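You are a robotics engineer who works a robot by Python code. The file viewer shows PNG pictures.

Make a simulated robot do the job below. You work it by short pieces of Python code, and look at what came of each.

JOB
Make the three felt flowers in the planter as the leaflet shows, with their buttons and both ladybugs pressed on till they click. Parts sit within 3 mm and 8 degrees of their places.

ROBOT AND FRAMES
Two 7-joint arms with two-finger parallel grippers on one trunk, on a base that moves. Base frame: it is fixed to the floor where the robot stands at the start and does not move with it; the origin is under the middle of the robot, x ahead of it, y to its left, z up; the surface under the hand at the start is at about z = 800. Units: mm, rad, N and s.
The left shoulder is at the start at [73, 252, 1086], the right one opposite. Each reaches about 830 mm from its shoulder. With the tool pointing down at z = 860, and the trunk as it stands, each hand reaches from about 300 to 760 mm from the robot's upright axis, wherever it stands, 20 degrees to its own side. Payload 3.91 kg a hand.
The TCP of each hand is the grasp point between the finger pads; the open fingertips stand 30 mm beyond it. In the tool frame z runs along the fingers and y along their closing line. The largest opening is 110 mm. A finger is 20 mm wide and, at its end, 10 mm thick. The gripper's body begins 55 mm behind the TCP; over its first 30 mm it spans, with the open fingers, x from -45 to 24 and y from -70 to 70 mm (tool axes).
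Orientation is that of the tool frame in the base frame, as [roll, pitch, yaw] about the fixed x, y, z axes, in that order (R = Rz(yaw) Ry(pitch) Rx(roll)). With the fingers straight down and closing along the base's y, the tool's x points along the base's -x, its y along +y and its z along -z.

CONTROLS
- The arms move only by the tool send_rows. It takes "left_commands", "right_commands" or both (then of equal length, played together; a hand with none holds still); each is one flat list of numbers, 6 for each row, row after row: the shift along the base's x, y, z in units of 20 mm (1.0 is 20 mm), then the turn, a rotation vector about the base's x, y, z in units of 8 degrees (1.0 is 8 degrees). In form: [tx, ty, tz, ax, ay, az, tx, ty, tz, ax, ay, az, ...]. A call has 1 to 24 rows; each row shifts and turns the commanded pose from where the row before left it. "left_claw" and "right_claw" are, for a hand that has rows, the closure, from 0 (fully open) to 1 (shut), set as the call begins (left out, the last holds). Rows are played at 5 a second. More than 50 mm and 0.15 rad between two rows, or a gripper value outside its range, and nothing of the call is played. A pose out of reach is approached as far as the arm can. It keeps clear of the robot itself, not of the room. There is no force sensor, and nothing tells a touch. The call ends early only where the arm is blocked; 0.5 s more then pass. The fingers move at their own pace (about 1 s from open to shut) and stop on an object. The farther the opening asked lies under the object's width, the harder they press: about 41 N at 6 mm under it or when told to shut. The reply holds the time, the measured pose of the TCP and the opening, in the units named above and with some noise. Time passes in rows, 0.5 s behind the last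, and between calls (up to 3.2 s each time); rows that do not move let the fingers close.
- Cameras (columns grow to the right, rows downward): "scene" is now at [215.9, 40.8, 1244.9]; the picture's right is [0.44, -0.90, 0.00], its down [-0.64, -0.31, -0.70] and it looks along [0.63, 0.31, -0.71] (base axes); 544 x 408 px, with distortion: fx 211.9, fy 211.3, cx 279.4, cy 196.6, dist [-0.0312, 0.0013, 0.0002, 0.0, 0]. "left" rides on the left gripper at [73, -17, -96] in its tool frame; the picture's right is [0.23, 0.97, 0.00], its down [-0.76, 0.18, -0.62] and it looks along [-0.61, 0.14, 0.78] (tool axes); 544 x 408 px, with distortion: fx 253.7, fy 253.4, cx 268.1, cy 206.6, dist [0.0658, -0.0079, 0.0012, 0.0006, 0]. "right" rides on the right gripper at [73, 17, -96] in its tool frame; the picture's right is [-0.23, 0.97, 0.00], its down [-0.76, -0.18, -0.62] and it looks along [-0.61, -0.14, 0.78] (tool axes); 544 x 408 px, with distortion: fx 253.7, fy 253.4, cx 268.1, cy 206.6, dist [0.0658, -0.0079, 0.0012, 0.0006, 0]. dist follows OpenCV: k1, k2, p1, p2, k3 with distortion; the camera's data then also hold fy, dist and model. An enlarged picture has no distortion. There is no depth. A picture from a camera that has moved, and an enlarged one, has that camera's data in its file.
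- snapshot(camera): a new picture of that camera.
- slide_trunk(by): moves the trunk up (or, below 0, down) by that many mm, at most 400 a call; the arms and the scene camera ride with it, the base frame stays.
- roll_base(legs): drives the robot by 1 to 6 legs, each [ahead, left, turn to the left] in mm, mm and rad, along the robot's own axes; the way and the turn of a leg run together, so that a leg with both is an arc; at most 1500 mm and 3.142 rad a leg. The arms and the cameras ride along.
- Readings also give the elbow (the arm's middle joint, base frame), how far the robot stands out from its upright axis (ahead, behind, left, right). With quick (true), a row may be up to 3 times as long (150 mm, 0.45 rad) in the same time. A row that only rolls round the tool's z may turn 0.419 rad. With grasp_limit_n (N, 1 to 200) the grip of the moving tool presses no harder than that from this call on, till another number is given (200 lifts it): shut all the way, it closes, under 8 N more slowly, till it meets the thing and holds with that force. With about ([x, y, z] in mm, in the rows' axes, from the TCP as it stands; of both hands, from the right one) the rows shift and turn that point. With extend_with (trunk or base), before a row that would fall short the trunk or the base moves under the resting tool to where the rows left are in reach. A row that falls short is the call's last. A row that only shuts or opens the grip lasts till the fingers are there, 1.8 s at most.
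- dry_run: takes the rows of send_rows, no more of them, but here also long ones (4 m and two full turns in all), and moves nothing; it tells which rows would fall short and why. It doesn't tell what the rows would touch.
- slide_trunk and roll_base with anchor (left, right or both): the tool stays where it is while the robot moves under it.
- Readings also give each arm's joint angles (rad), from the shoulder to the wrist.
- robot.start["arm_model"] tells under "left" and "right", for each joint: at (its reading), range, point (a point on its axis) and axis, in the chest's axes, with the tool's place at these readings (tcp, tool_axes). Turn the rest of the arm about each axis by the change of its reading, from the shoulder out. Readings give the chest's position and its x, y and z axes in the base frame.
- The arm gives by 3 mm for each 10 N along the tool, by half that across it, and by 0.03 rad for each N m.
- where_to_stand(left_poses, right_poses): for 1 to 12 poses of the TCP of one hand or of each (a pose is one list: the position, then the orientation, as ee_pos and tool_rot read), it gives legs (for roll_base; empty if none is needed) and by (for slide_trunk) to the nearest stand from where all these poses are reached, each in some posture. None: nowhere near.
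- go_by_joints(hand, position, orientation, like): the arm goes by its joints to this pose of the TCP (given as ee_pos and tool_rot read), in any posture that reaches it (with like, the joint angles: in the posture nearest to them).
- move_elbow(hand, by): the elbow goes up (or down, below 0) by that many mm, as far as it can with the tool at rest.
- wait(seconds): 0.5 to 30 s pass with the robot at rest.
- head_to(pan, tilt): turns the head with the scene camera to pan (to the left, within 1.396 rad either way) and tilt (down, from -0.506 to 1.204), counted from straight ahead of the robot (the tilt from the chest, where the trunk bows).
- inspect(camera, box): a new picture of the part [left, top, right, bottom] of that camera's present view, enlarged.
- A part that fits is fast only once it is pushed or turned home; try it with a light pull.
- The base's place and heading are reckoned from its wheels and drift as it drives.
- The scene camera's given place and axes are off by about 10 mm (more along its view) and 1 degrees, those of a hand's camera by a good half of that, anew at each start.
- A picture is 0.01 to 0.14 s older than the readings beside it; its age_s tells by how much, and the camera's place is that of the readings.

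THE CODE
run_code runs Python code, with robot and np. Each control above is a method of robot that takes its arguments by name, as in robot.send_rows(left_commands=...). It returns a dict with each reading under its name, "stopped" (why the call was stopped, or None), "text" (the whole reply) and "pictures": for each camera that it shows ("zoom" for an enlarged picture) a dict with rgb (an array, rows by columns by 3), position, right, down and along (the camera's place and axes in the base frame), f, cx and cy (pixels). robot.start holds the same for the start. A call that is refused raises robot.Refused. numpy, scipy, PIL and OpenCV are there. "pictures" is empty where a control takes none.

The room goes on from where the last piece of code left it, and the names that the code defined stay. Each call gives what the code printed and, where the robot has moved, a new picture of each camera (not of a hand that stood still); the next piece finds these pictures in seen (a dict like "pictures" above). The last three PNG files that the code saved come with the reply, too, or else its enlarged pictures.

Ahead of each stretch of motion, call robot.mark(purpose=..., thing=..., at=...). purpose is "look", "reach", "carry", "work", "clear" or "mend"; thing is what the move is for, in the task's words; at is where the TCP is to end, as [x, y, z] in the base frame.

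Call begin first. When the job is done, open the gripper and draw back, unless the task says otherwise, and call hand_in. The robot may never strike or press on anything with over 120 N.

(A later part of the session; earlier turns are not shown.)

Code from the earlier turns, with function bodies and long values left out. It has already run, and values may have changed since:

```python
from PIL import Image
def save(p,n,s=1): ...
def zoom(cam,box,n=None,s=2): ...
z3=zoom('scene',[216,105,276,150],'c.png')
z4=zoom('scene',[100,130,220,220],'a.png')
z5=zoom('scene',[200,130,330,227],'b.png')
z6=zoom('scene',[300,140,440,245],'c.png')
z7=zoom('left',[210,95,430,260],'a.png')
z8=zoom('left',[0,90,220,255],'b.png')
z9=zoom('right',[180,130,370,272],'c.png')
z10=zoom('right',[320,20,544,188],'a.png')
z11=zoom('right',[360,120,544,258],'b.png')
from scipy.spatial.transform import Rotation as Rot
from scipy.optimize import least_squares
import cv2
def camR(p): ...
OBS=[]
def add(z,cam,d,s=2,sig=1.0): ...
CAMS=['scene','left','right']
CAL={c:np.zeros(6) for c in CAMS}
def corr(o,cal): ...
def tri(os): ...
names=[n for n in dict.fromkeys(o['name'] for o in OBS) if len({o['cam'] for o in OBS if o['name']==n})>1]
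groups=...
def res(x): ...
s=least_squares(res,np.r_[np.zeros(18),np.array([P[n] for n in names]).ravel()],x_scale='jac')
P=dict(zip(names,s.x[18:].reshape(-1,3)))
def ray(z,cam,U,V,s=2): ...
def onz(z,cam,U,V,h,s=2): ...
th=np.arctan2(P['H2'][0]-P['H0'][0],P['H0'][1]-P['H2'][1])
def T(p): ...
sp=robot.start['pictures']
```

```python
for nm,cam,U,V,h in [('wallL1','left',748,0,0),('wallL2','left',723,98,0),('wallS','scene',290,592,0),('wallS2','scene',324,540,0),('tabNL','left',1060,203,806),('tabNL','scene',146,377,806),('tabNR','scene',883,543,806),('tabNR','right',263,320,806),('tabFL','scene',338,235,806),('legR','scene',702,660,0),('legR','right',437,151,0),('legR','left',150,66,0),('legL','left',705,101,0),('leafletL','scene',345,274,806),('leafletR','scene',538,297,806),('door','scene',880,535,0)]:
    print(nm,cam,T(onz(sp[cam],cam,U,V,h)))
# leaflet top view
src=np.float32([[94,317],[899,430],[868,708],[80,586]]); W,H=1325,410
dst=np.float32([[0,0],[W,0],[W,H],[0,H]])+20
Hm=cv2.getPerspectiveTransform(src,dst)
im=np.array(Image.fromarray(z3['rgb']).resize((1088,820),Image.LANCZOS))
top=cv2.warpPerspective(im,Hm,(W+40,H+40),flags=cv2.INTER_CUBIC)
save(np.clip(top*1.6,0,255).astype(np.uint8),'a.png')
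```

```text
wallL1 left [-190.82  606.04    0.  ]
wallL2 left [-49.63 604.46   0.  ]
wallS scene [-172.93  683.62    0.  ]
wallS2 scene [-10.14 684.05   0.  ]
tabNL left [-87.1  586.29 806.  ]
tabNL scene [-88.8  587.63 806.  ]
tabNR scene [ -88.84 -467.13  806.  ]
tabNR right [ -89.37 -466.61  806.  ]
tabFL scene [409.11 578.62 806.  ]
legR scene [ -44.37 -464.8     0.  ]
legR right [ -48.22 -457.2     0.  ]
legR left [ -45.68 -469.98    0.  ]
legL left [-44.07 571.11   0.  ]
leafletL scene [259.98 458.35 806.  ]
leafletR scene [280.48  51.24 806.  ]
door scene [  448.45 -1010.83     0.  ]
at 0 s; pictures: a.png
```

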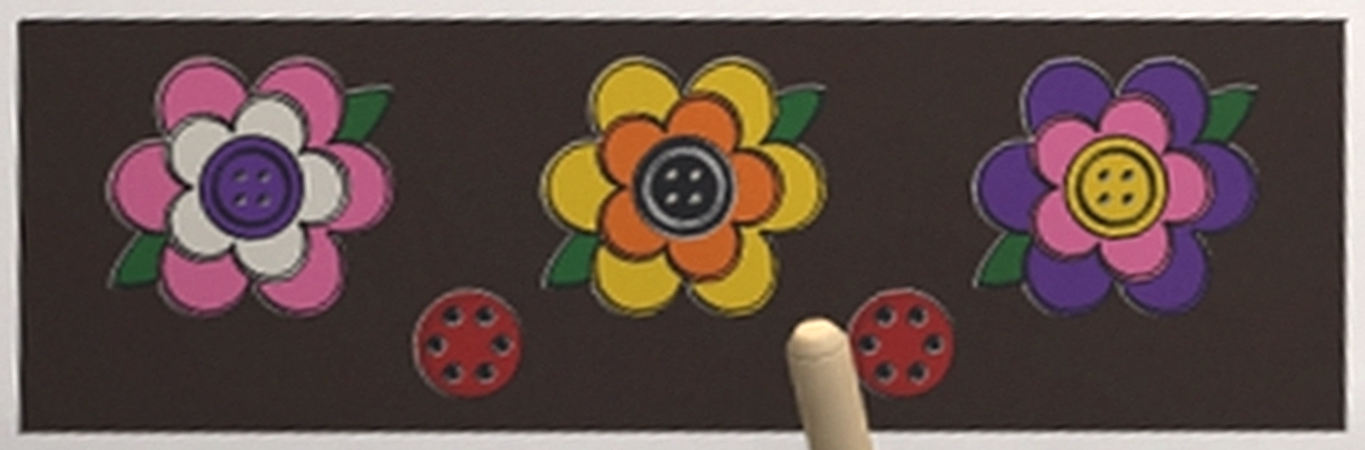

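```python
def B(t): return Rot.from_euler('z',th).apply(np.array(t,float))+np.r_[P['H1'][:2],0]
def pose(t,yaw=0): return list(np.round(B(t),1))+[np.pi,0,float(np.pi+th+np.radians(yaw))]
L=[pose(t) for t in [(-66,422,845),(111,422,842),(156,348,842),(188,97,930),(188,0,950),(188,-43,842),(0,-87,980),(0,0,1020),(-43,200,842)]]
Rr=[pose(t) for t in [(186,-425,842),(205,-381,842),(188,-100,970),(110,-80,842),(0,87,1000),(0,0,1020),(-11,-345,842)]]
r=robot.where_to_stand(left_poses=L,right_poses=Rr); print(r['text'])
print(B((-445,-70,0)))
zoom('scene',[305,10,385,70],'a.png')
```

```text
legs: [[225.0, 150.0, 0.0], [0.0, 0.0, 0.262]]
by: 100.0
[125.19 105.57   0.  ]
at 0 s; pictures: scene, a.png
```

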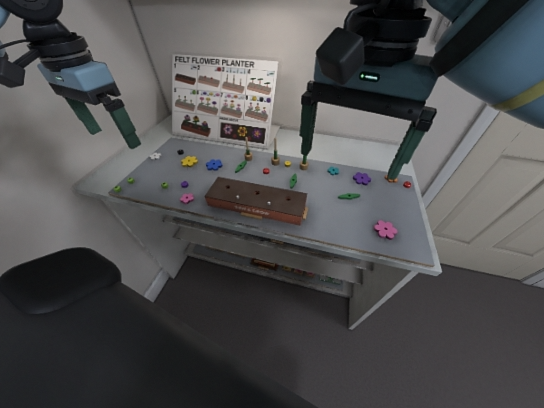

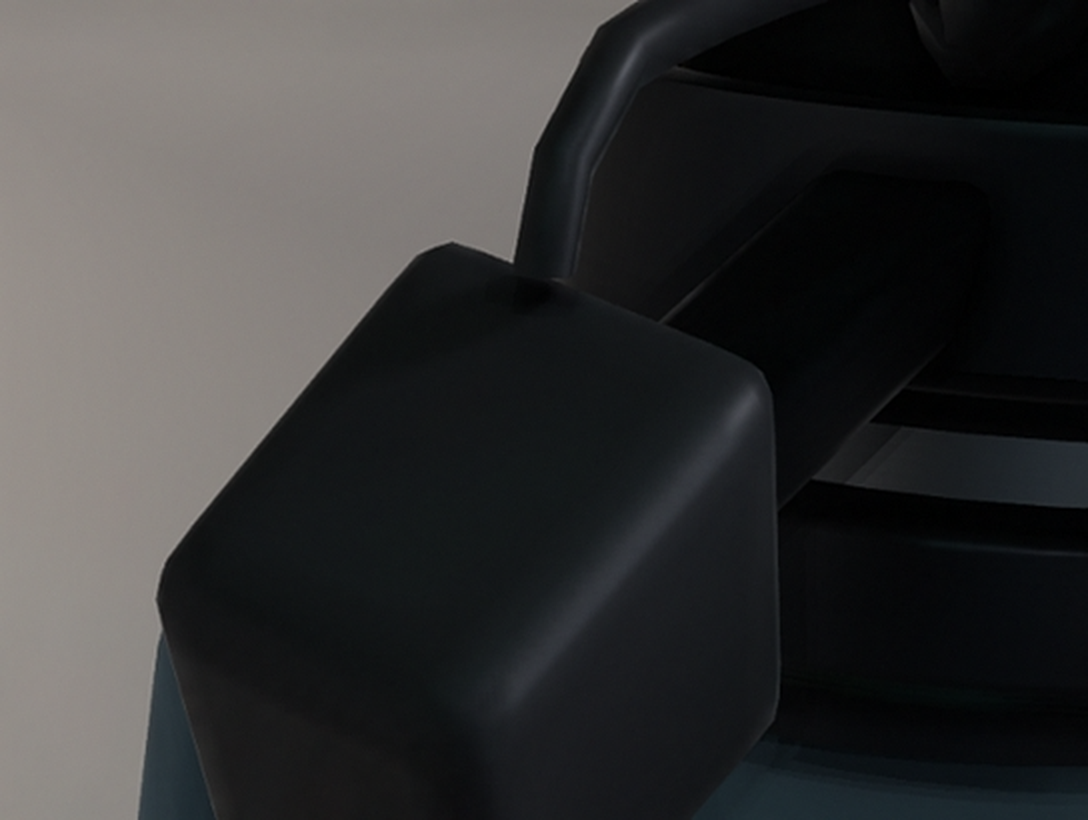

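```python
AM=robot.start['arm_model']
def fk(h,q):
    m=AM[h]; R=np.eye(3); t=np.zeros(3); el=None
    for i in range(7):
        a=np.array(m['axis'][i]); a=a/np.linalg.norm(a); p=np.array(m['point'][i])
        if i==3: el=R@p+t
        Ri=Rot.from_rotvec(a*(q[i]-m['at'][i])).as_matrix()
        t=R@(p-Ri@p)+t; R=R@Ri
    return R@np.array(m['tcp'])+t, R@np.array(m['tool_axes']).T, el
def Rdown(yaw): return Rot.from_euler('xyz',[np.pi,0,np.pi+yaw]).as_matrix()
CH=np.array(robot.start['chest axes']).T; CP=np.array(robot.start['chest position'])-np.array([-3.8,1.4,0])
def ik(h,p,R,q0=None,CP=CP,CH=CH):
    m=AM[h]; lo,hi=np.array(m['range']).T; pc=CH.T@(p-CP); Rc=CH.T@R
    q0=np.clip(np.array(m['at'] if q0 is None else q0),lo+.03,hi-.03)
    def f(q):
        a,b,_=fk(h,q); return np.r_[a-pc,200*Rot.from_matrix(Rc.T@b).as_rotvec(),0.5*(q-q0)]
    s=least_squares(f,q0,bounds=(lo+.02,hi-.02)); return s.x,np.linalg.norm(s.fun[:6]),CH@fk(h,s.x)[2]+CP
st=np.array([-440,-70,0])
for h,ts in [('left',[(-66,422,845),(111,422,842),(156,348,842),(188,97,930),(188,0,950),(188,-43,842),(0,-87,900),(0,-87,1000),(0,0,1040),(0,87,1020),(0,87,930),(-43,200,842)]),('right',[(186,-425,842),(205,-381,842),(188,-100,970),(188,-43,842),(110,-80,842),(0,87,1020),(0,87,950),(0,0,1040),(0,-87,900),(-11,-345,842)])]:
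    for t in ts:
        q,e,el=ik(h,np.array(t)-st,Rdown(0)); print(h,t,round(e,1),q,el)
```

```text
left (-66, 422, 845) 0.0 [ 0.1   1.37  0.41  2.04  1.39 -1.62  0.38] [  78.15  579.26 1025.08]
left (111, 422, 842) 0.0 [-0.54  2.2   0.57  1.36  2.02 -1.09  0.16] [ 272.08  510.68 1162.71]
left (156, 348, 842) 0.0 [-0.64  2.38  0.66  1.29  2.07 -1.09  0.27] [ 320.33  466.3  1162.02]
left (188, 97, 930) 35.8 [-0.97  2.55  1.57  1.45  1.6  -1.49  0.86] [ 368.2   412.77 1103.9 ]
left (188, 0, 950) 89.3 [-0.95  2.55  1.57  1.61  1.61 -1.32  1.02] [ 367.62  412.77 1111.65]
left (188, -43, 842) 116.6 [-1.13  2.55  1.53  1.66  1.44 -1.11  1.08] [ 367.21  412.79 1056.6 ]
left (0, -87, 900) 92.8 [-1.05  2.55  1.57  2.1   1.52 -1.26  1.51] [ 368.69  412.77 1081.83]
left (0, -87, 1000) 94.4 [-0.77  2.55  1.57  2.07  1.8  -1.28  1.48] [ 358.83  412.77 1161.68]
left (0, 0, 1040) 34.8 [-0.66  2.55  1.57  1.98  1.93 -1.52  1.4 ] [ 348.01  412.77 1194.35]
left (0, 87, 1020) 0.0 [-0.23  2.55  1.    2.01  2.15 -1.28  1.13] [ 289.95  416.76 1282.57]
left (0, 87, 930) 0.0 [-0.42  2.55  0.96  2.08  1.92 -1.14  1.25] [ 323.35  417.33 1237.83]
left (-43, 200, 842) 0.0 [-0.4   2.26  0.61  2.27  1.61 -0.99  1.18] [ 271.67  497.69 1198.46]
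right (186, -425, 842) 0.0 [ 1.91  0.75 -1.4   1.21 -1.72  1.56 -2.7 ] [ 335.56 -459.24 1040.43]
right (205, -381, 842) 0.0 [ 1.93  0.63 -1.41  1.12 -1.73  1.56 -2.66] [ 358.7  -426.14 1040.2 ]
right (188, -100, 970) 0.0 [ 2.15  0.05 -1.38  0.93 -1.66  1.75 -2.27] [ 409.87 -241.77 1106.41]
right (188, -43, 842) 0.0 [ 1.98 -0.13 -1.48  0.71 -1.73  1.54 -2.31] [ 400.31 -180.96 1046.31]
right (110, -80, 842) 0.0 [ 1.93  0.18 -1.47  1.36 -1.76  1.6  -1.97] [ 404.45 -282.22 1029.06]
right (0, 87, 1020) 0.0 [ 2.23 -0.27 -1.31  1.2  -1.54  1.83 -1.65] [ 386.42 -136.74 1131.59]
right (0, 87, 950) 0.0 [ 2.11 -0.24 -1.4   1.27 -1.62  1.74 -1.63] [ 392.3  -144.04 1091.01]
right (0, 0, 1040) 0.0 [ 2.21 -0.01 -1.25  1.51 -1.48  1.89 -1.58] [ 406.13 -220.14 1130.12]
right (0, -87, 900) 0.0 [ 1.95  0.29 -1.39  1.85 -1.68  1.74 -1.6 ] [ 400.97 -319.36 1041.46]
right (-11, -345, 842) 0.0 [ 1.83  1.07 -1.43  2.15 -1.73  1.56 -2.07] [ 256.53 -530.9  1040.06]
at 0 s; pictures: none, as the robot has not moved
```

```python
rng=np.random.default_rng(0)
lo,hi=np.array(AM['left']['range']).T
sols=[]
for i in range(30):
    q,e,el=ik('left',np.array((0,-87,950))-st,Rdown(0),q0=rng.uniform(lo,hi))
    if e<1: print(q,el)
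```

```text
[ 2.91 -0.05 -2.29  1.76  2.46 -0.91  1.17] [ 321.48  211.65 1310.08]
[ 2.02  0.18 -1.32  1.76 -1.61  1.82 -1.58] [ 408.59  280.75 1064.97]
[ 2.46  0.18 -1.8   1.76 -1.25  1.36 -1.64] [ 390.57  282.52 1195.77]
[ 1.87  0.13 -1.15  1.76  1.4  -1.99  1.55] [ 403.76  265.3  1020.51]
[ 2.4   0.19 -1.73  1.76 -1.3   1.42 -1.62] [ 395.81  286.09 1178.09]
[ 1.87  0.13 -1.15  1.76  1.4  -1.99  1.55] [ 403.76  265.3  1020.52]
[ 1.87  0.13 -1.15  1.76  1.4  -1.99  1.55] [ 403.76  265.3  1020.52]
[ 1.87  0.13 -1.15  1.76  1.4  -1.99  1.55] [ 403.76  265.3  1020.51]
[ 2.06  0.19 -1.36  1.76 -1.58  1.78 -1.57] [ 408.87  283.32 1075.91]
[ 1.87  0.13 -1.15  1.76 -1.74  1.99 -1.59] [ 403.74  265.24 1020.42]
at 0 s; pictures: none, as the robot has not moved
```

```python
robot.mark(purpose='reach',thing='ladybugs',at=[580,225,1114])
r=robot.roll_base(legs=[[144,82,float(th)]]); print(r['text'])
r=robot.head_to(pan=0.15,tilt=0.95); print(r['text'])
```

```text
t: 1.8
left_ee_pos: [432.6, 634.3, 1078.4]
left_tool_rot: [-3.141, 0.001, -2.944]
left_grip_width: 109.9
left_joint angles: [0.431, 1.868, 0.442, 1.871, 1.958, -1.784, 0.424]
left_elbow: [137.9, 672.8, 1193.9]
right_ee_pos: [585.0, 227.9, 1115.3]
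right_tool_rot: [3.142, 0.0, -2.943]
right_grip_width: 109.9
right_joint angles: [2.328, 0.009, -1.164, 1.354, -1.428, 2.011, -1.719]
right_elbow: [570.5, -52.5, 1167.7]
trunk travel left (down, up): [-350.0, 164.0]
robot x, y, heading: [138.5, 98.2, 0.203]
stands out: [514.0, 306.0, 640.0, 316.0]
chest position: [192.9, 107.7, 1096.2]
chest axes: [[0.8426, 0.1676, -0.5117], [-0.1954, 0.9807, -0.0005], [0.5018, 0.1004, 0.8592]]
head pan, tilt: [0.452, 0.792]
t: 3.0
left_ee_pos: [433.3, 633.6, 1077.9]
left_tool_rot: [-3.141, 0.001, -2.944]
left_grip_width: 109.9
left_joint angles: [0.431, 1.868, 0.442, 1.871, 1.958, -1.784, 0.424]
left_elbow: [137.9, 672.8, 1193.9]
right_ee_pos: [584.7, 227.5, 1115.7]
right_tool_rot: [3.142, 0.002, -2.943]
right_grip_width: 109.9
right_joint angles: [2.328, 0.009, -1.164, 1.354, -1.426, 2.011, -1.719]
right_elbow: [570.2, -48.8, 1171.4]
trunk travel left (down, up): [-350.0, 164.0]
robot x, y, heading: [138.8, 98.4, 0.203]
stands out: [513.0, 306.0, 640.0, 317.0]
chest position: [192.8, 107.3, 1096.2]
chest axes: [[0.8429, 0.1681, -0.5112], [-0.1956, 0.9807, 0.0], [0.5013, 0.1, 0.8595]]
head pan, tilt: [0.148, 0.948]
at 3 s; pictures: scene, right, left
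```

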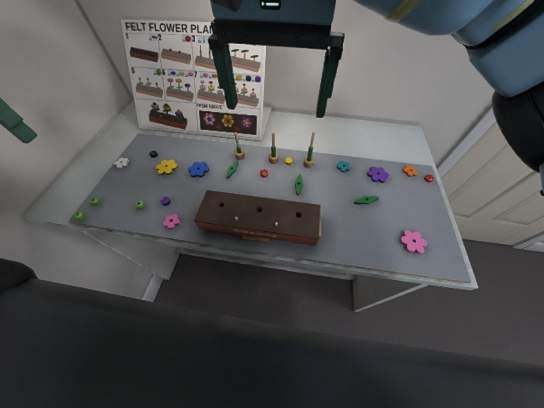

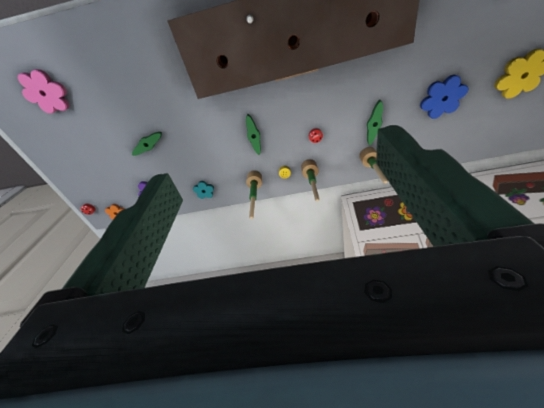

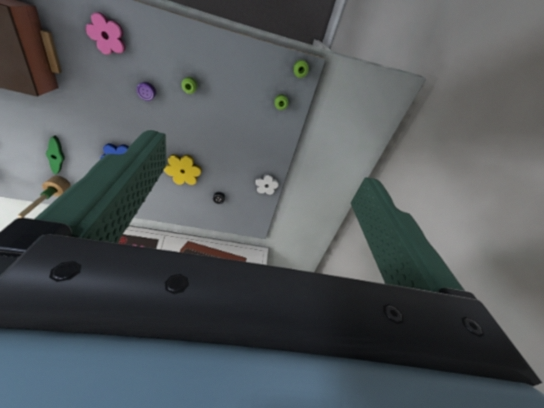

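```python
import time,datetime
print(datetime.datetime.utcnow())
from PIL import ImageDraw
for i in range(3):
    t0=time.time(); r=robot.snapshot(camera='right'); print(time.time()-t0,r.keys(), r['pictures']['right']['position'],r.get('right_ee_pos'),r.get('t'))
FULL={}
def snap(cam):
    r=robot.snapshot(camera=cam); FULL[cam]=r['pictures'][cam]; return FULL[cam]
def campose(z,cam): return corr(dict(pos=np.array(z['position'],float),R=camR(z)),CAL[cam])
def proj(z,cam,X):
    c,R=campose(z,cam); q=(np.atleast_2d(X)-c)@R; x=q[:,0]/q[:,2]; y=q[:,1]/q[:,2]
    if z.get('dist') is not None:
        k1,k2,p1,p2,k3=z['dist']; r2=x*x+y*y; g=1+k1*r2+k2*r2*r2
        x,y=x*g+2*p1*x*y+p2*(r2+2*x*x), y*g+p1*(r2+2*y*y)+2*p2*x*y
    return np.c_[z['f']*x+z['cx'],z.get('fy',z['f'])*y+z['cy']]
def zoomat(cam,X,half=20):
    F=FULL[cam]; X=np.array(X,float)
    u=proj(F,cam,X)[0]
    if not(3<u[0]<541 and 3<u[1]<405) or (X-campose(F,cam)[0])@camR(F)[:,2]<0: return None
    pts=proj(F,cam,X+half*np.array([[1,0,0],[-1,0,0],[0,1,0],[0,-1,0],[.7,.7,0],[-.7,.7,0],[.7,-.7,0],[-.7,-.7,0]]))
    w=max(45,np.abs(pts[:,0]-u[0]).max(),np.abs(pts[:,1]-u[1]).max()*4/3); w=min(w,270); h=w*.75
    cx=np.clip(u[0],w,544-w); cy=np.clip(u[1],h,408-h)
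    return zoom(cam,[cx-w,cy-h,cx+w,cy+h])
EX=np.array([np.cos(th),np.sin(th),0]); EY=np.array([-np.sin(th),np.cos(th),0])
def rect(z,cam,X,half=20,N=240):
    # top view in the table's axes: up = away from the robot, right = right
    g=(np.arange(N)-(N-1)/2)*2*half/N; a,b=np.meshgrid(g,g)
    W=np.array(X)+(-b.ravel())[:,None]*EX+(-a.ravel())[:,None]*EY
    uv=proj(z,cam,W).astype(np.float32)
    return cv2.remap(z['rgb'],uv[:,0].reshape(N,N),uv[:,1].reshape(N,N),cv2.INTER_CUBIC)
def unrect(X,u,v,half=20,N=240):
    s=2*half/N; return np.array(X)-(v-(N-1)/2)*s*EX-(u-(N-1)/2)*s*EY
def sheet(ims,n,cols=5,gain=1.4):
    N=ims[0][1].shape[0]; M=ims[0][1].shape[1]; rows=(len(ims)+cols-1)//cols; S=Image.new('RGB',(min(cols,len(ims))*M,rows*N)); d=ImageDraw.Draw(S)
    for i,(t,im) in enumerate(ims):
        S.paste(Image.fromarray(np.clip(im*float(gain),0,255).astype(np.uint8)),((i%cols)*M,(i//cols)*N)); d.text(((i%cols)*M+3,(i//cols)*N+2),t,fill=(255,255,0))
    S.save(n)
P['white']=onz(z4,'scene',508,240,821.8);P['orange']=onz(z9,'right',411,723,821.8);P['byellow']=onz(z5,'scene',734,279,823.9)
feat=['H0','H1','H2','P0','P1','lady1','lady2','leaf1','leaf2','leaf3','beadA','beadB','beadC','pinkl','yellow','purple','blue','white','orange','pinks','teal','bpurple','bblack','byellow']
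Z={}
for cam,fn in zip(CAMS,'abc'):
    snap(cam); ims=[]
    for n in feat:
        z=zoomat(cam,P[n])
        if z is not None: Z[cam,n]=z; ims.append((n,rect(z,cam,P[n],20,200)))
    sheet(ims,fn+'.png',6)
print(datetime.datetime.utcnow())
```

```text
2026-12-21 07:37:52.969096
0.7778441905975342 dict_keys(['stopped', 'text', 'taken', 'pictures']) [ 511.6  230.1 1211. ] None None
0.4983863830566406 dict_keys(['stopped', 'text', 'taken', 'pictures']) [ 511.6  230.1 1211. ] None None
0.4722623825073242 dict_keys(['stopped', 'text', 'taken', 'pictures']) [ 511.6  230.1 1211. ] None None
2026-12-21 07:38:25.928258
at 3 s; pictures: a.png, b.png, c.png
```

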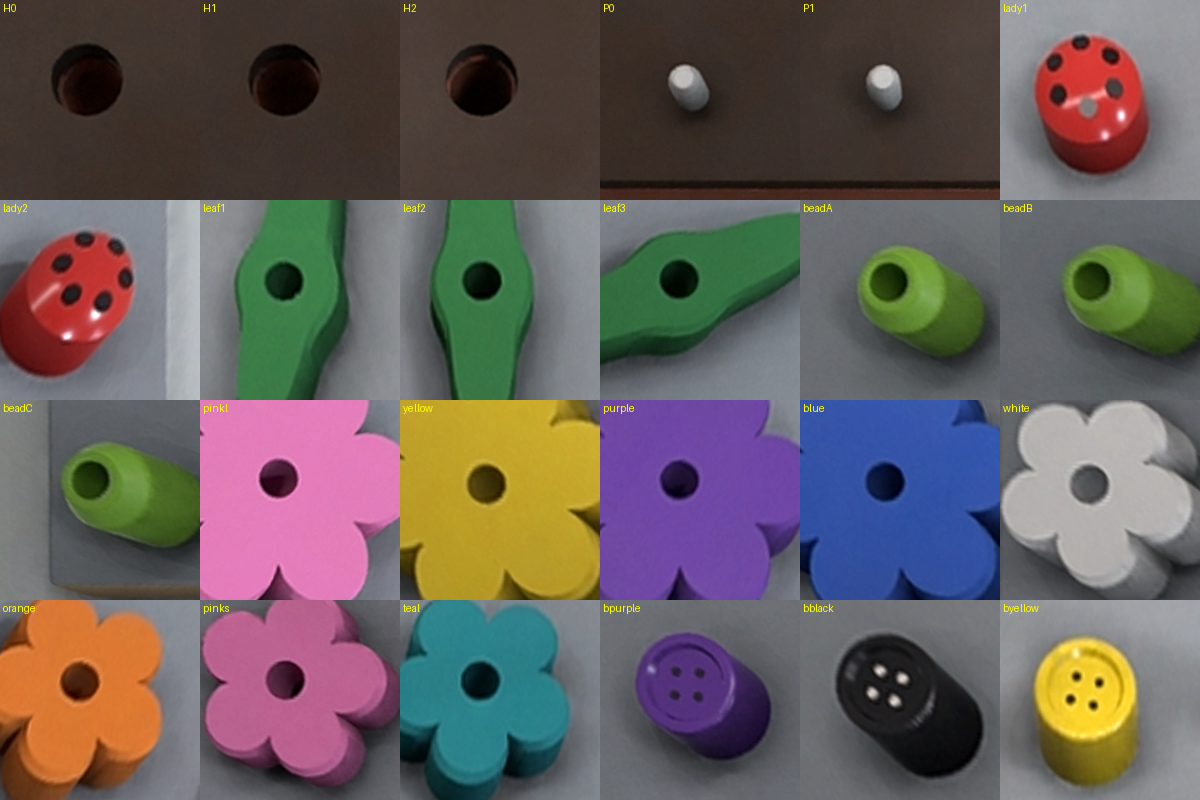

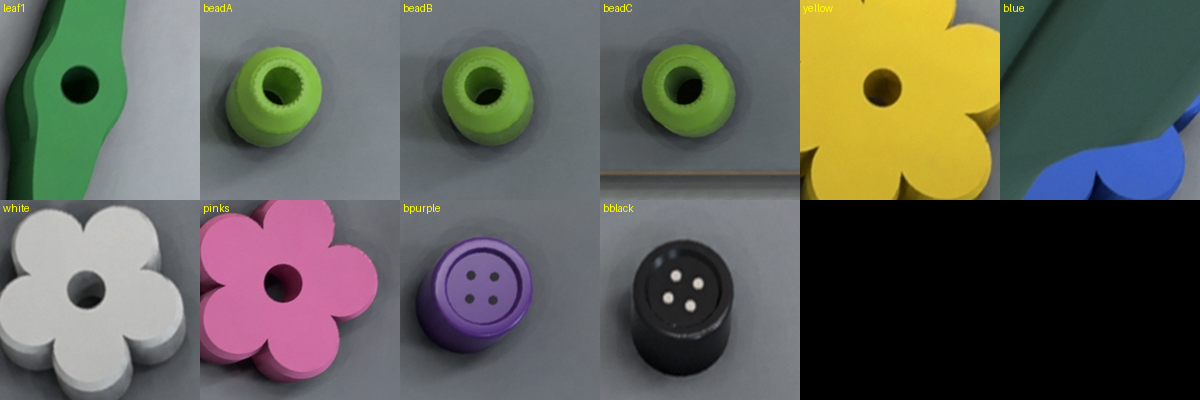

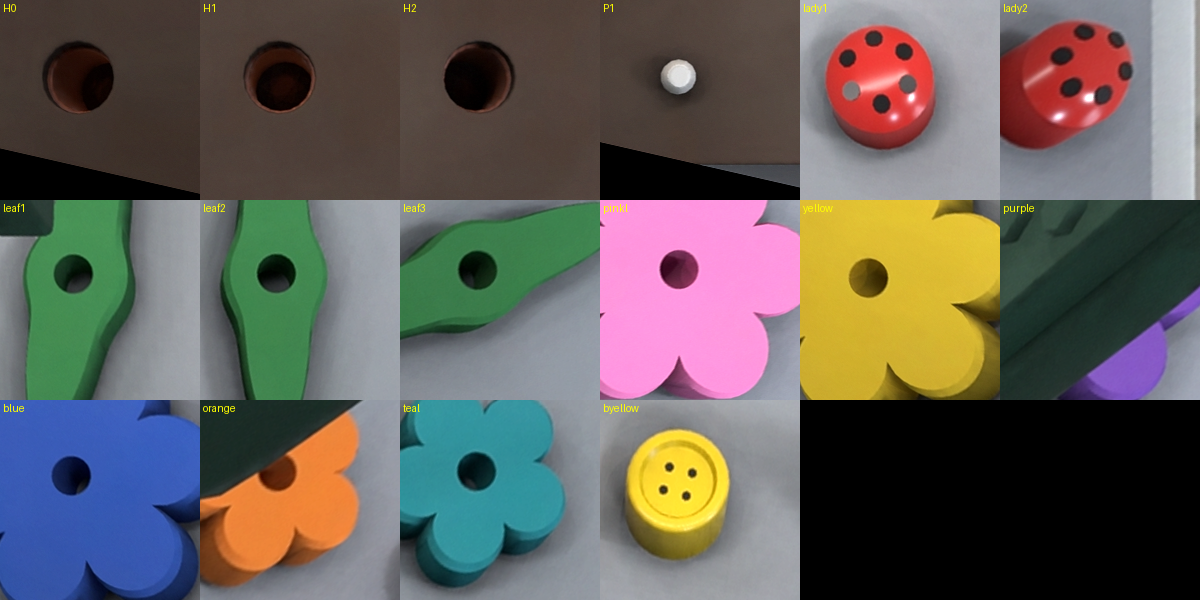

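```python
zs=zoom('scene',[228,108,324,180],'a.png')
zr1=zoom('right',[120,160,210,228]);zr2=zoom('right',[355,115,445,183]);zl1=zoom('left',[100,120,190,188]);zl2=zoom('left',[330,165,420,233])
sheet([('r1',zr1['rgb']),('r2',zr2['rgb']),('l1',zl1['rgb']),('l2',zl2['rgb'])],'b.png',2,gain=2.2)
zs2=zoom('right',[230,135,350,225],'c.png')
```

```text
at 3 s; pictures: a.png, b.png, c.png
```

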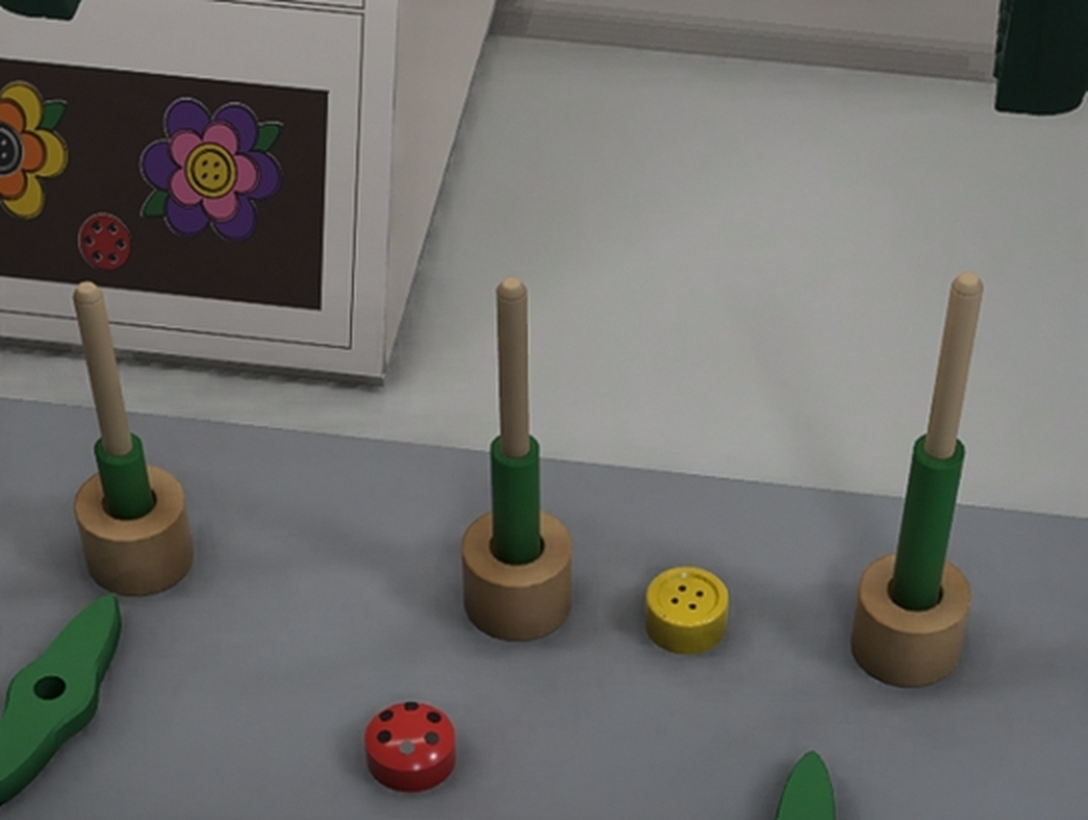

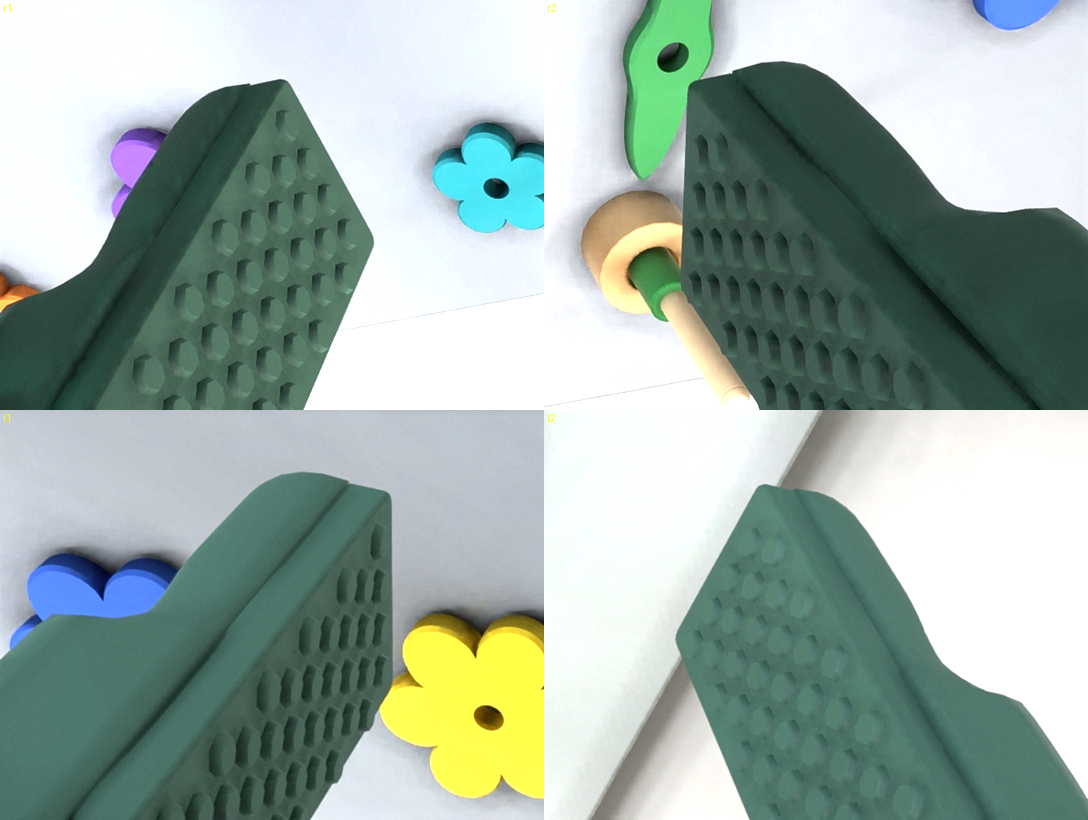

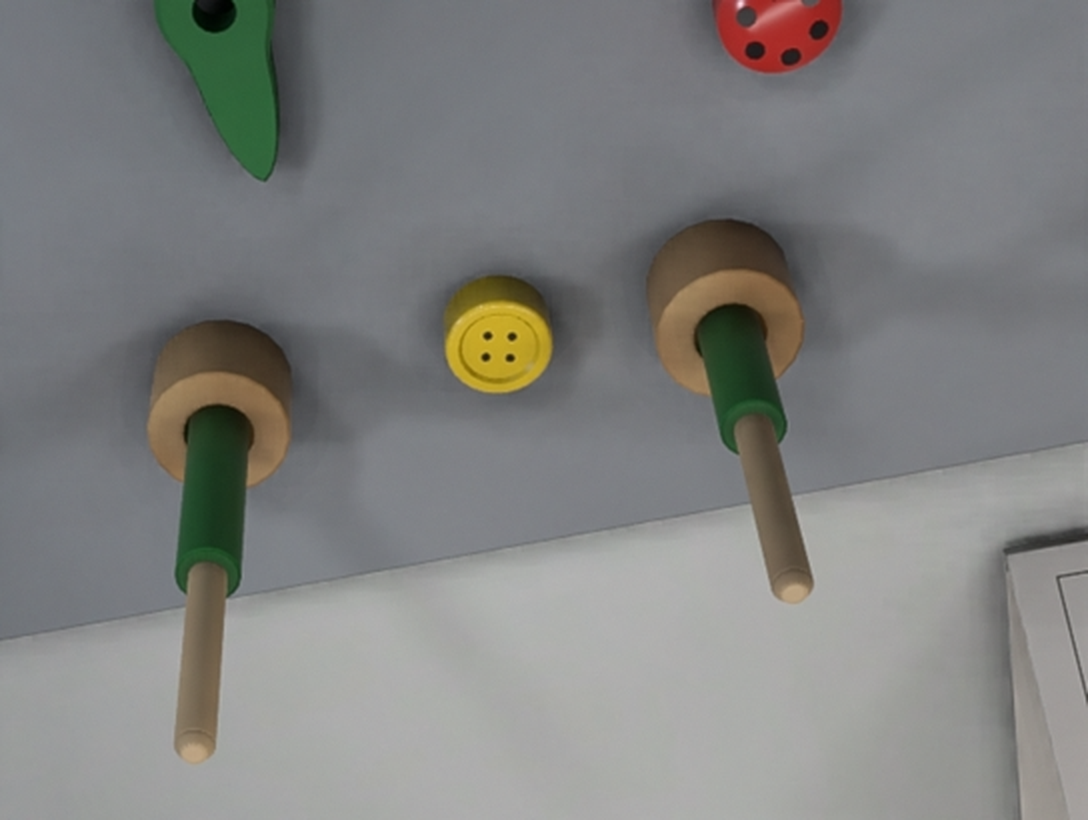

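```python
def rel(p,pos,rot):
    Rt=Rot.from_euler('xyz',rot).as_matrix()
    return Rt.T@(np.array(p['position'])-pos), Rt.T@camR(p)
np.set_printoptions(precision=4)
for h in ['left','right']:
    print(h,*rel(sp[h],robot.start[h+'_ee_pos'],robot.start[h+'_tool_rot']))
for h,pos,rot in [('left',[433.3,633.6,1077.9],[-3.141,0.001,-2.944]),('right',[584.7,227.5,1115.7],[3.142,0.002,-2.943])]:
    print(h,seen[h]['position'],FULL[h]['position'],*rel(FULL[h],pos,rot))
print(seen['scene']['position'],FULL['scene']['position'],camR(FULL['scene']))
np.set_printoptions(precision=2)
```

```text
left [ 73.49   -16.7911 -95.7269] [[ 0.2283 -0.7616 -0.6065]
 [ 0.9736  0.1793  0.1413]
 [ 0.0011 -0.6227  0.7825]]
right [ 73.5346  16.8256 -96.2573] [[-0.2263 -0.7629 -0.6057]
 [ 0.9741 -0.1769 -0.141 ]
 [ 0.0004 -0.6219  0.7831]]
left [ 363.2  602.1 1172.7] [ 363.2  602.1 1172.7] [ 74.8249 -17.182  -94.8647] [[ 0.2276 -0.7627 -0.6054]
 [ 0.9738  0.1782  0.1415]
 [-0.0001 -0.6217  0.7833]]
right [ 511.6  230.1 1211. ] [ 511.6  230.1 1211. ] [ 70.9595  16.9319 -95.449 ] [[-0.2287 -0.7612 -0.6068]
 [ 0.9735 -0.1794 -0.1419]
 [-0.0008 -0.6232  0.7821]]
[ 344.5  150.4 1231.4] [ 344.5  150.4 1231.4] [[ 0.3391 -0.7642  0.5486]
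 [-0.9408 -0.2754  0.1978]
 [-0.     -0.5832 -0.8123]]
at 3 s; pictures: none, as the robot has not moved
```

```python
from scipy import ndimage as ndi
def circfit(im,rpx,search,sign=1,c0=None,w=0.22):
    g=ndi.gaussian_filter(np.log(im.astype(float)+12),(1.5,1.5,0)); N=g.shape[0]
    gray=g.mean(2); gy,gx=np.gradient(gray); A=np.linspace(0,2*np.pi,72,endpoint=False); ca,sa=np.cos(A),np.sin(A)
    c0=np.array([(N-1)/2]*2) if c0 is None else np.array(c0,float)
    k=np.arange(-search,search+1,1.5); U,V=np.meshgrid(c0[0]+k,c0[1]+k); U=U.ravel()[:,None];V=V.ravel()[:,None]
    co=[V+rpx*sa,U+rpx*ca]
    gr=sign*(ndi.map_coordinates(gx,co,order=1,mode='nearest')*ca+ndi.map_coordinates(gy,co,order=1,mode='nearest')*sa)
    i=np.argmax(np.clip(gr,-.02,.02).mean(1)+.1*gr.mean(1)); c=np.array([U[i,0],V[i,0]]); r=rpx
    g=ndi.gaussian_filter(im.astype(float).mean(2),1.2)
    for it in range(3):
        rr=r+np.linspace(-1,1,41)*rpx*(w if it==0 else w*.6)
        pr=ndi.map_coordinates(g,[c[1]+rr[None]*sa[:,None],c[0]+rr[None]*ca[:,None]],order=3,mode='nearest')
        d=sign*np.gradient(pr,axis=1); j=d[:,1:-1].argmax(1)+1; re=rr[j]; wt=np.clip(d[np.arange(72),j],0,None); wt=np.clip(wt/(np.median(wt)+1e-9),0,1)
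        px,py=c[0]+re*ca,c[1]+re*sa
        s=least_squares(lambda x:wt*(np.hypot(px-x[0],py-x[1])-x[2]),[*c,r],loss='cauchy',f_scale=.7); c=s.x[:2]; r=s.x[2]
    return c,r,np.median(np.abs(np.hypot(px-c[0],py-c[1])-r))
MP={'left':np.array([73.3,-17,-95.8]),'right':np.array([73.3,17,-95.8])}
def orth(M): U,_,V=np.linalg.svd(M); return U@V
MR={'left':orth(np.array([[0.2277,0.9737,0],[-0.7617,0.1779,-0.623],[-0.6065,0.1422,0.7822]]).T),'right':orth(np.array([[-0.2277,0.9737,0],[-0.7617,-0.1779,-0.623],[-0.6065,-0.1422,0.7822]]).T)}
OLD=OBS; OBS=[]; STA={}; CUR={}
def station(cam,z,rd=None,base=1):
    sid=f'{cam}{len(STA)}'; pos=np.array(z['position'],float); R=camR(z); sp_=.7
    if rd is not None and cam!='scene':
        Rt=Rot.from_euler('xyz',rd[cam+'_tool_rot']).as_matrix(); R=orth(R+Rt@MR[cam])
        pos=(pos+np.array(rd[cam+'_ee_pos'])+R@MR[cam].T@MP[cam])/2; sp_=.5
    STA[sid]=dict(cam=cam,pos=pos,R=R,d=np.zeros(6),base=base,sp=sp_); CUR[cam]=sid; return sid
BASE0=np.zeros(3)
def stapose(s,d=None,cal=None,b0=None):
    d=s['d'] if d is None else d; cal=CAL[s['cam']] if cal is None else cal; b0=BASE0 if b0 is None else b0
    pos=s['pos']+d[:3]; R=Rot.from_rotvec(d[3:]).as_matrix()@s['R']
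    if s['base']==0:
        Rb=Rot.from_rotvec([0,0,b0[2]]).as_matrix(); pos=Rb@pos+np.r_[b0[:2],0]; R=Rb@R
    return pos+R@cal[:3],R@Rot.from_rotvec(cal[3:]).as_matrix()
for c in CAMS: station(c,sp[c],robot.start,0)
for o in OLD:
    if o['name'][:3] not in ('mat','lad','bbl','bpu','bye','P0','P1','S0','S1'): OBS.append(dict(sid=CUR[o['cam']],name=o['name'],xy=o['xy'],sig=o['sig']*.7))
for c in CAMS: station(c,FULL[c],r if False else {'left_ee_pos':[433.0,633.9,1078.1],'left_tool_rot':[-3.141,0.001,-2.944],'right_ee_pos':[584.85,227.7,1115.5],'right_tool_rot':[3.142,0.001,-2.943]})
def campose(z,cam): return stapose(STA[z.get('sid',CUR[cam])])
_zoom=zoom
def zoom(cam,box,n=None,s=2):
    z=_zoom(cam,box,n,s); z['sid']=CUR[cam]; return z
for (c,n),z in Z.items(): z['sid']=CUR[c]
def obsX(z,cam,name,X,sigpx=.6):
    c,R=campose(z,cam); q=R.T@(X-c); OBS[:]=[o for o in OBS if not(o['sid']==z['sid'] and o['name']==name)]
    OBS.append(dict(sid=z['sid'],name=name,xy=q[:2]/q[2],sig=sigpx/min(z['f'],1500)))
def obsU(z,name,U,V,s=2,sigpx=1.):
    OBS[:]=[o for o in OBS if not(o['sid']==z['sid'] and o['name']==name)]
    OBS.append(dict(sid=z['sid'],name=name,xy=np.array([((U+.5)/s-.5-z['cx'])/z['f'],((V+.5)/s-.5-z['cy'])/z['f']]),sig=sigpx/z['f']))
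RAD={n:3.85 for n in feat if n[:4] in('leaf','bead','pink','yell','purp','blue','whit','oran','teal')}; RAD.update(H0=7.15,H1=7.15,H2=7.15)
def meas(cam,n,z=None,search=7,X=None,rad=None,sign=1,store=True,half=16):
    X=P[n] if X is None else X
    z=zoomat(cam,X) if z is None else z
    if z is None: return None
    N=240; s=2*half/N; im=rect(z,cam,X,half,N); rad=rad or RAD[n]
    c,r,e=circfit(im,rad/s,search/s,sign); Y=unrect(X,*c,half,N); ok=e*s<.09 and abs(r*s/rad-1)<.08
    if ok and store: obsX(z,cam,n,Y)
    im=im.copy(); cv2.circle(im,(int(c[0]*16),int(c[1]*16)),int(r*16),(0,255,255) if ok else (255,0,0),1,cv2.LINE_AA,4)
    return dict(X=Y,r=r*s,e=e*s,ok=ok,im=(f'{cam[0]} {n} r{r*s:.2f} e{e*s:.2f}',im),z=z)
ims=[]
for (c,n),z in Z.items():
    if n in RAD and (c,n) not in [('left','blue'),('right','purple'),('right','orange')]:
        m=meas(c,n,z); ims.append((m['im'][0],cv2.resize(m['im'][1],(150,150))))
sheet(ims,'a.png',8)
```

```text
at 3 s; pictures: a.png
```

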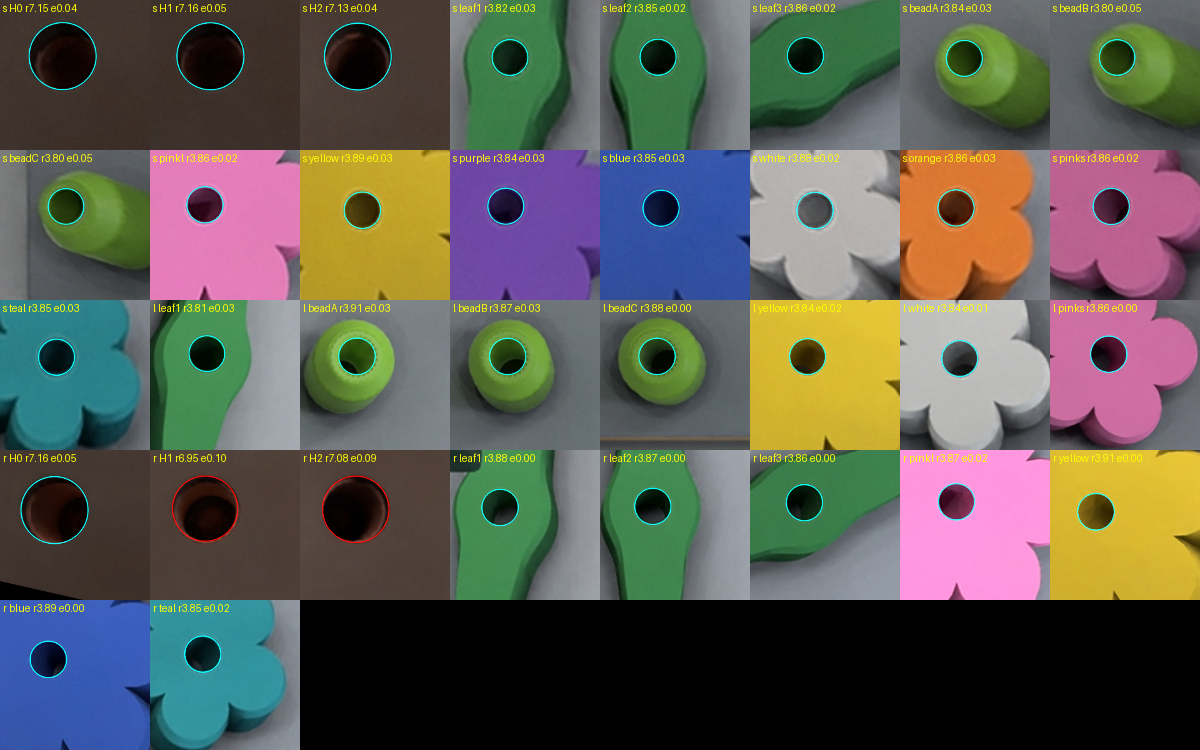

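```python
from scipy.optimize import minimize
_circ=circfit
def meas(cam,n,z=None,search=7,X=None,rad=None,sign=1,store=True,half=16):
    X=P[n] if X is None else X
    z=zoomat(cam,X) if z is None else z
    if z is None: return None
    N=240; s=2*half/N; im=rect(z,cam,X,half,N); ang=None
    if n[:4]=='lady' or n in('bpurple','bblack','byellow'):
        f=im.astype(float); k,rho,sr=(6,6.8,1.7) if n[:4]=='lady' else (4,3.3,.95)
        S=-(f[...,0]-f[...,1]) if k==6 else f.mean(2)*(1 if n=='bblack' else -1)
        D=ndi.gaussian_filter(S,sr/s*.7)-ndi.gaussian_filter(S,sr/s*1.2)
        def pts(x): a=x[2]+np.arange(k)*2*np.pi/k; return x[0]+x[3]*np.cos(a),x[1]-x[3]*np.sin(a)
        g=np.arange(-search/s,search/s,2)+(N-1)/2; U,V,A=np.meshgrid(g,g,np.arange(0,2*np.pi/k,.08)); a=A[...,None]+np.arange(k)*2*np.pi/k
        v=ndi.map_coordinates(D,[V[...,None]-rho/s*np.sin(a),U[...,None]+rho/s*np.cos(a)],order=1); sc=np.sort(v,-1)[...,:k-1].sum(-1); i=np.unravel_index(sc.argmax(),sc.shape)
        Ds=ndi.spline_filter(D)
        o=minimize(lambda x:-ndi.map_coordinates(Ds,pts([x[0],x[1],x[2]/30,x[3]])[::-1],order=3,prefilter=False).sum(),[U[i],V[i],A[i]*30,rho/s],method='Nelder-Mead',options=dict(xatol=.02,initial_simplex=np.array([U[i],V[i],A[i]*30,rho/s])+np.r_[np.zeros((1,4)),np.eye(4)]))
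        c=o.x[:2]; r=o.x[3]; ang=np.degrees(o.x[2]/30)%(360/k); e=0; ok=abs(r*s/rho-1)<.08; im=im.copy()
        for x,y in zip(*pts([c[0],c[1],o.x[2]/30,r])): cv2.circle(im,(int(x*16),int(y*16)),int(sr/s*16),(0,255,255),1,cv2.LINE_AA,4)
    else:
        rad=rad or RAD[n]; src=im
        if n[0]=='H': src=im[...,[2,2,1]]
        if n[0]=='P': sign=-1
        c,r,e=circfit(src,rad/s,search/s,sign); ok=e*s<.09 and abs(r*s/rad-1)<(.08 if n[0]!='P' else .15); im=im.copy()
    Y=unrect(X,*c,half,N)
    if ok and store: obsX(z,cam,n,Y,1.2 if n[0]=='P' else .6)
    cv2.circle(im,(int(c[0]*16),int(c[1]*16)),int(r*16),(0,255,255) if ok else (255,0,0),1,cv2.LINE_AA,4)
    return dict(X=Y,r=r*s,e=e*s,ok=ok,ang=ang,im=(f'{cam[0]} {n} r{r*s:.2f} '+(f'e{e*s:.2f}' if ang is None else f'a{ang:.1f}'),im),z=z)
RAD.update(P0=2.2,P1=2.2)
ims=[]
for (c,n),z in Z.items():
    if n[0] in 'HP' or n not in RAD:
        m=meas(c,n,z); ims.append(m['im'])
sheet(ims,'a.png',5)
```

```text
at 3 s; pictures: a.png
```

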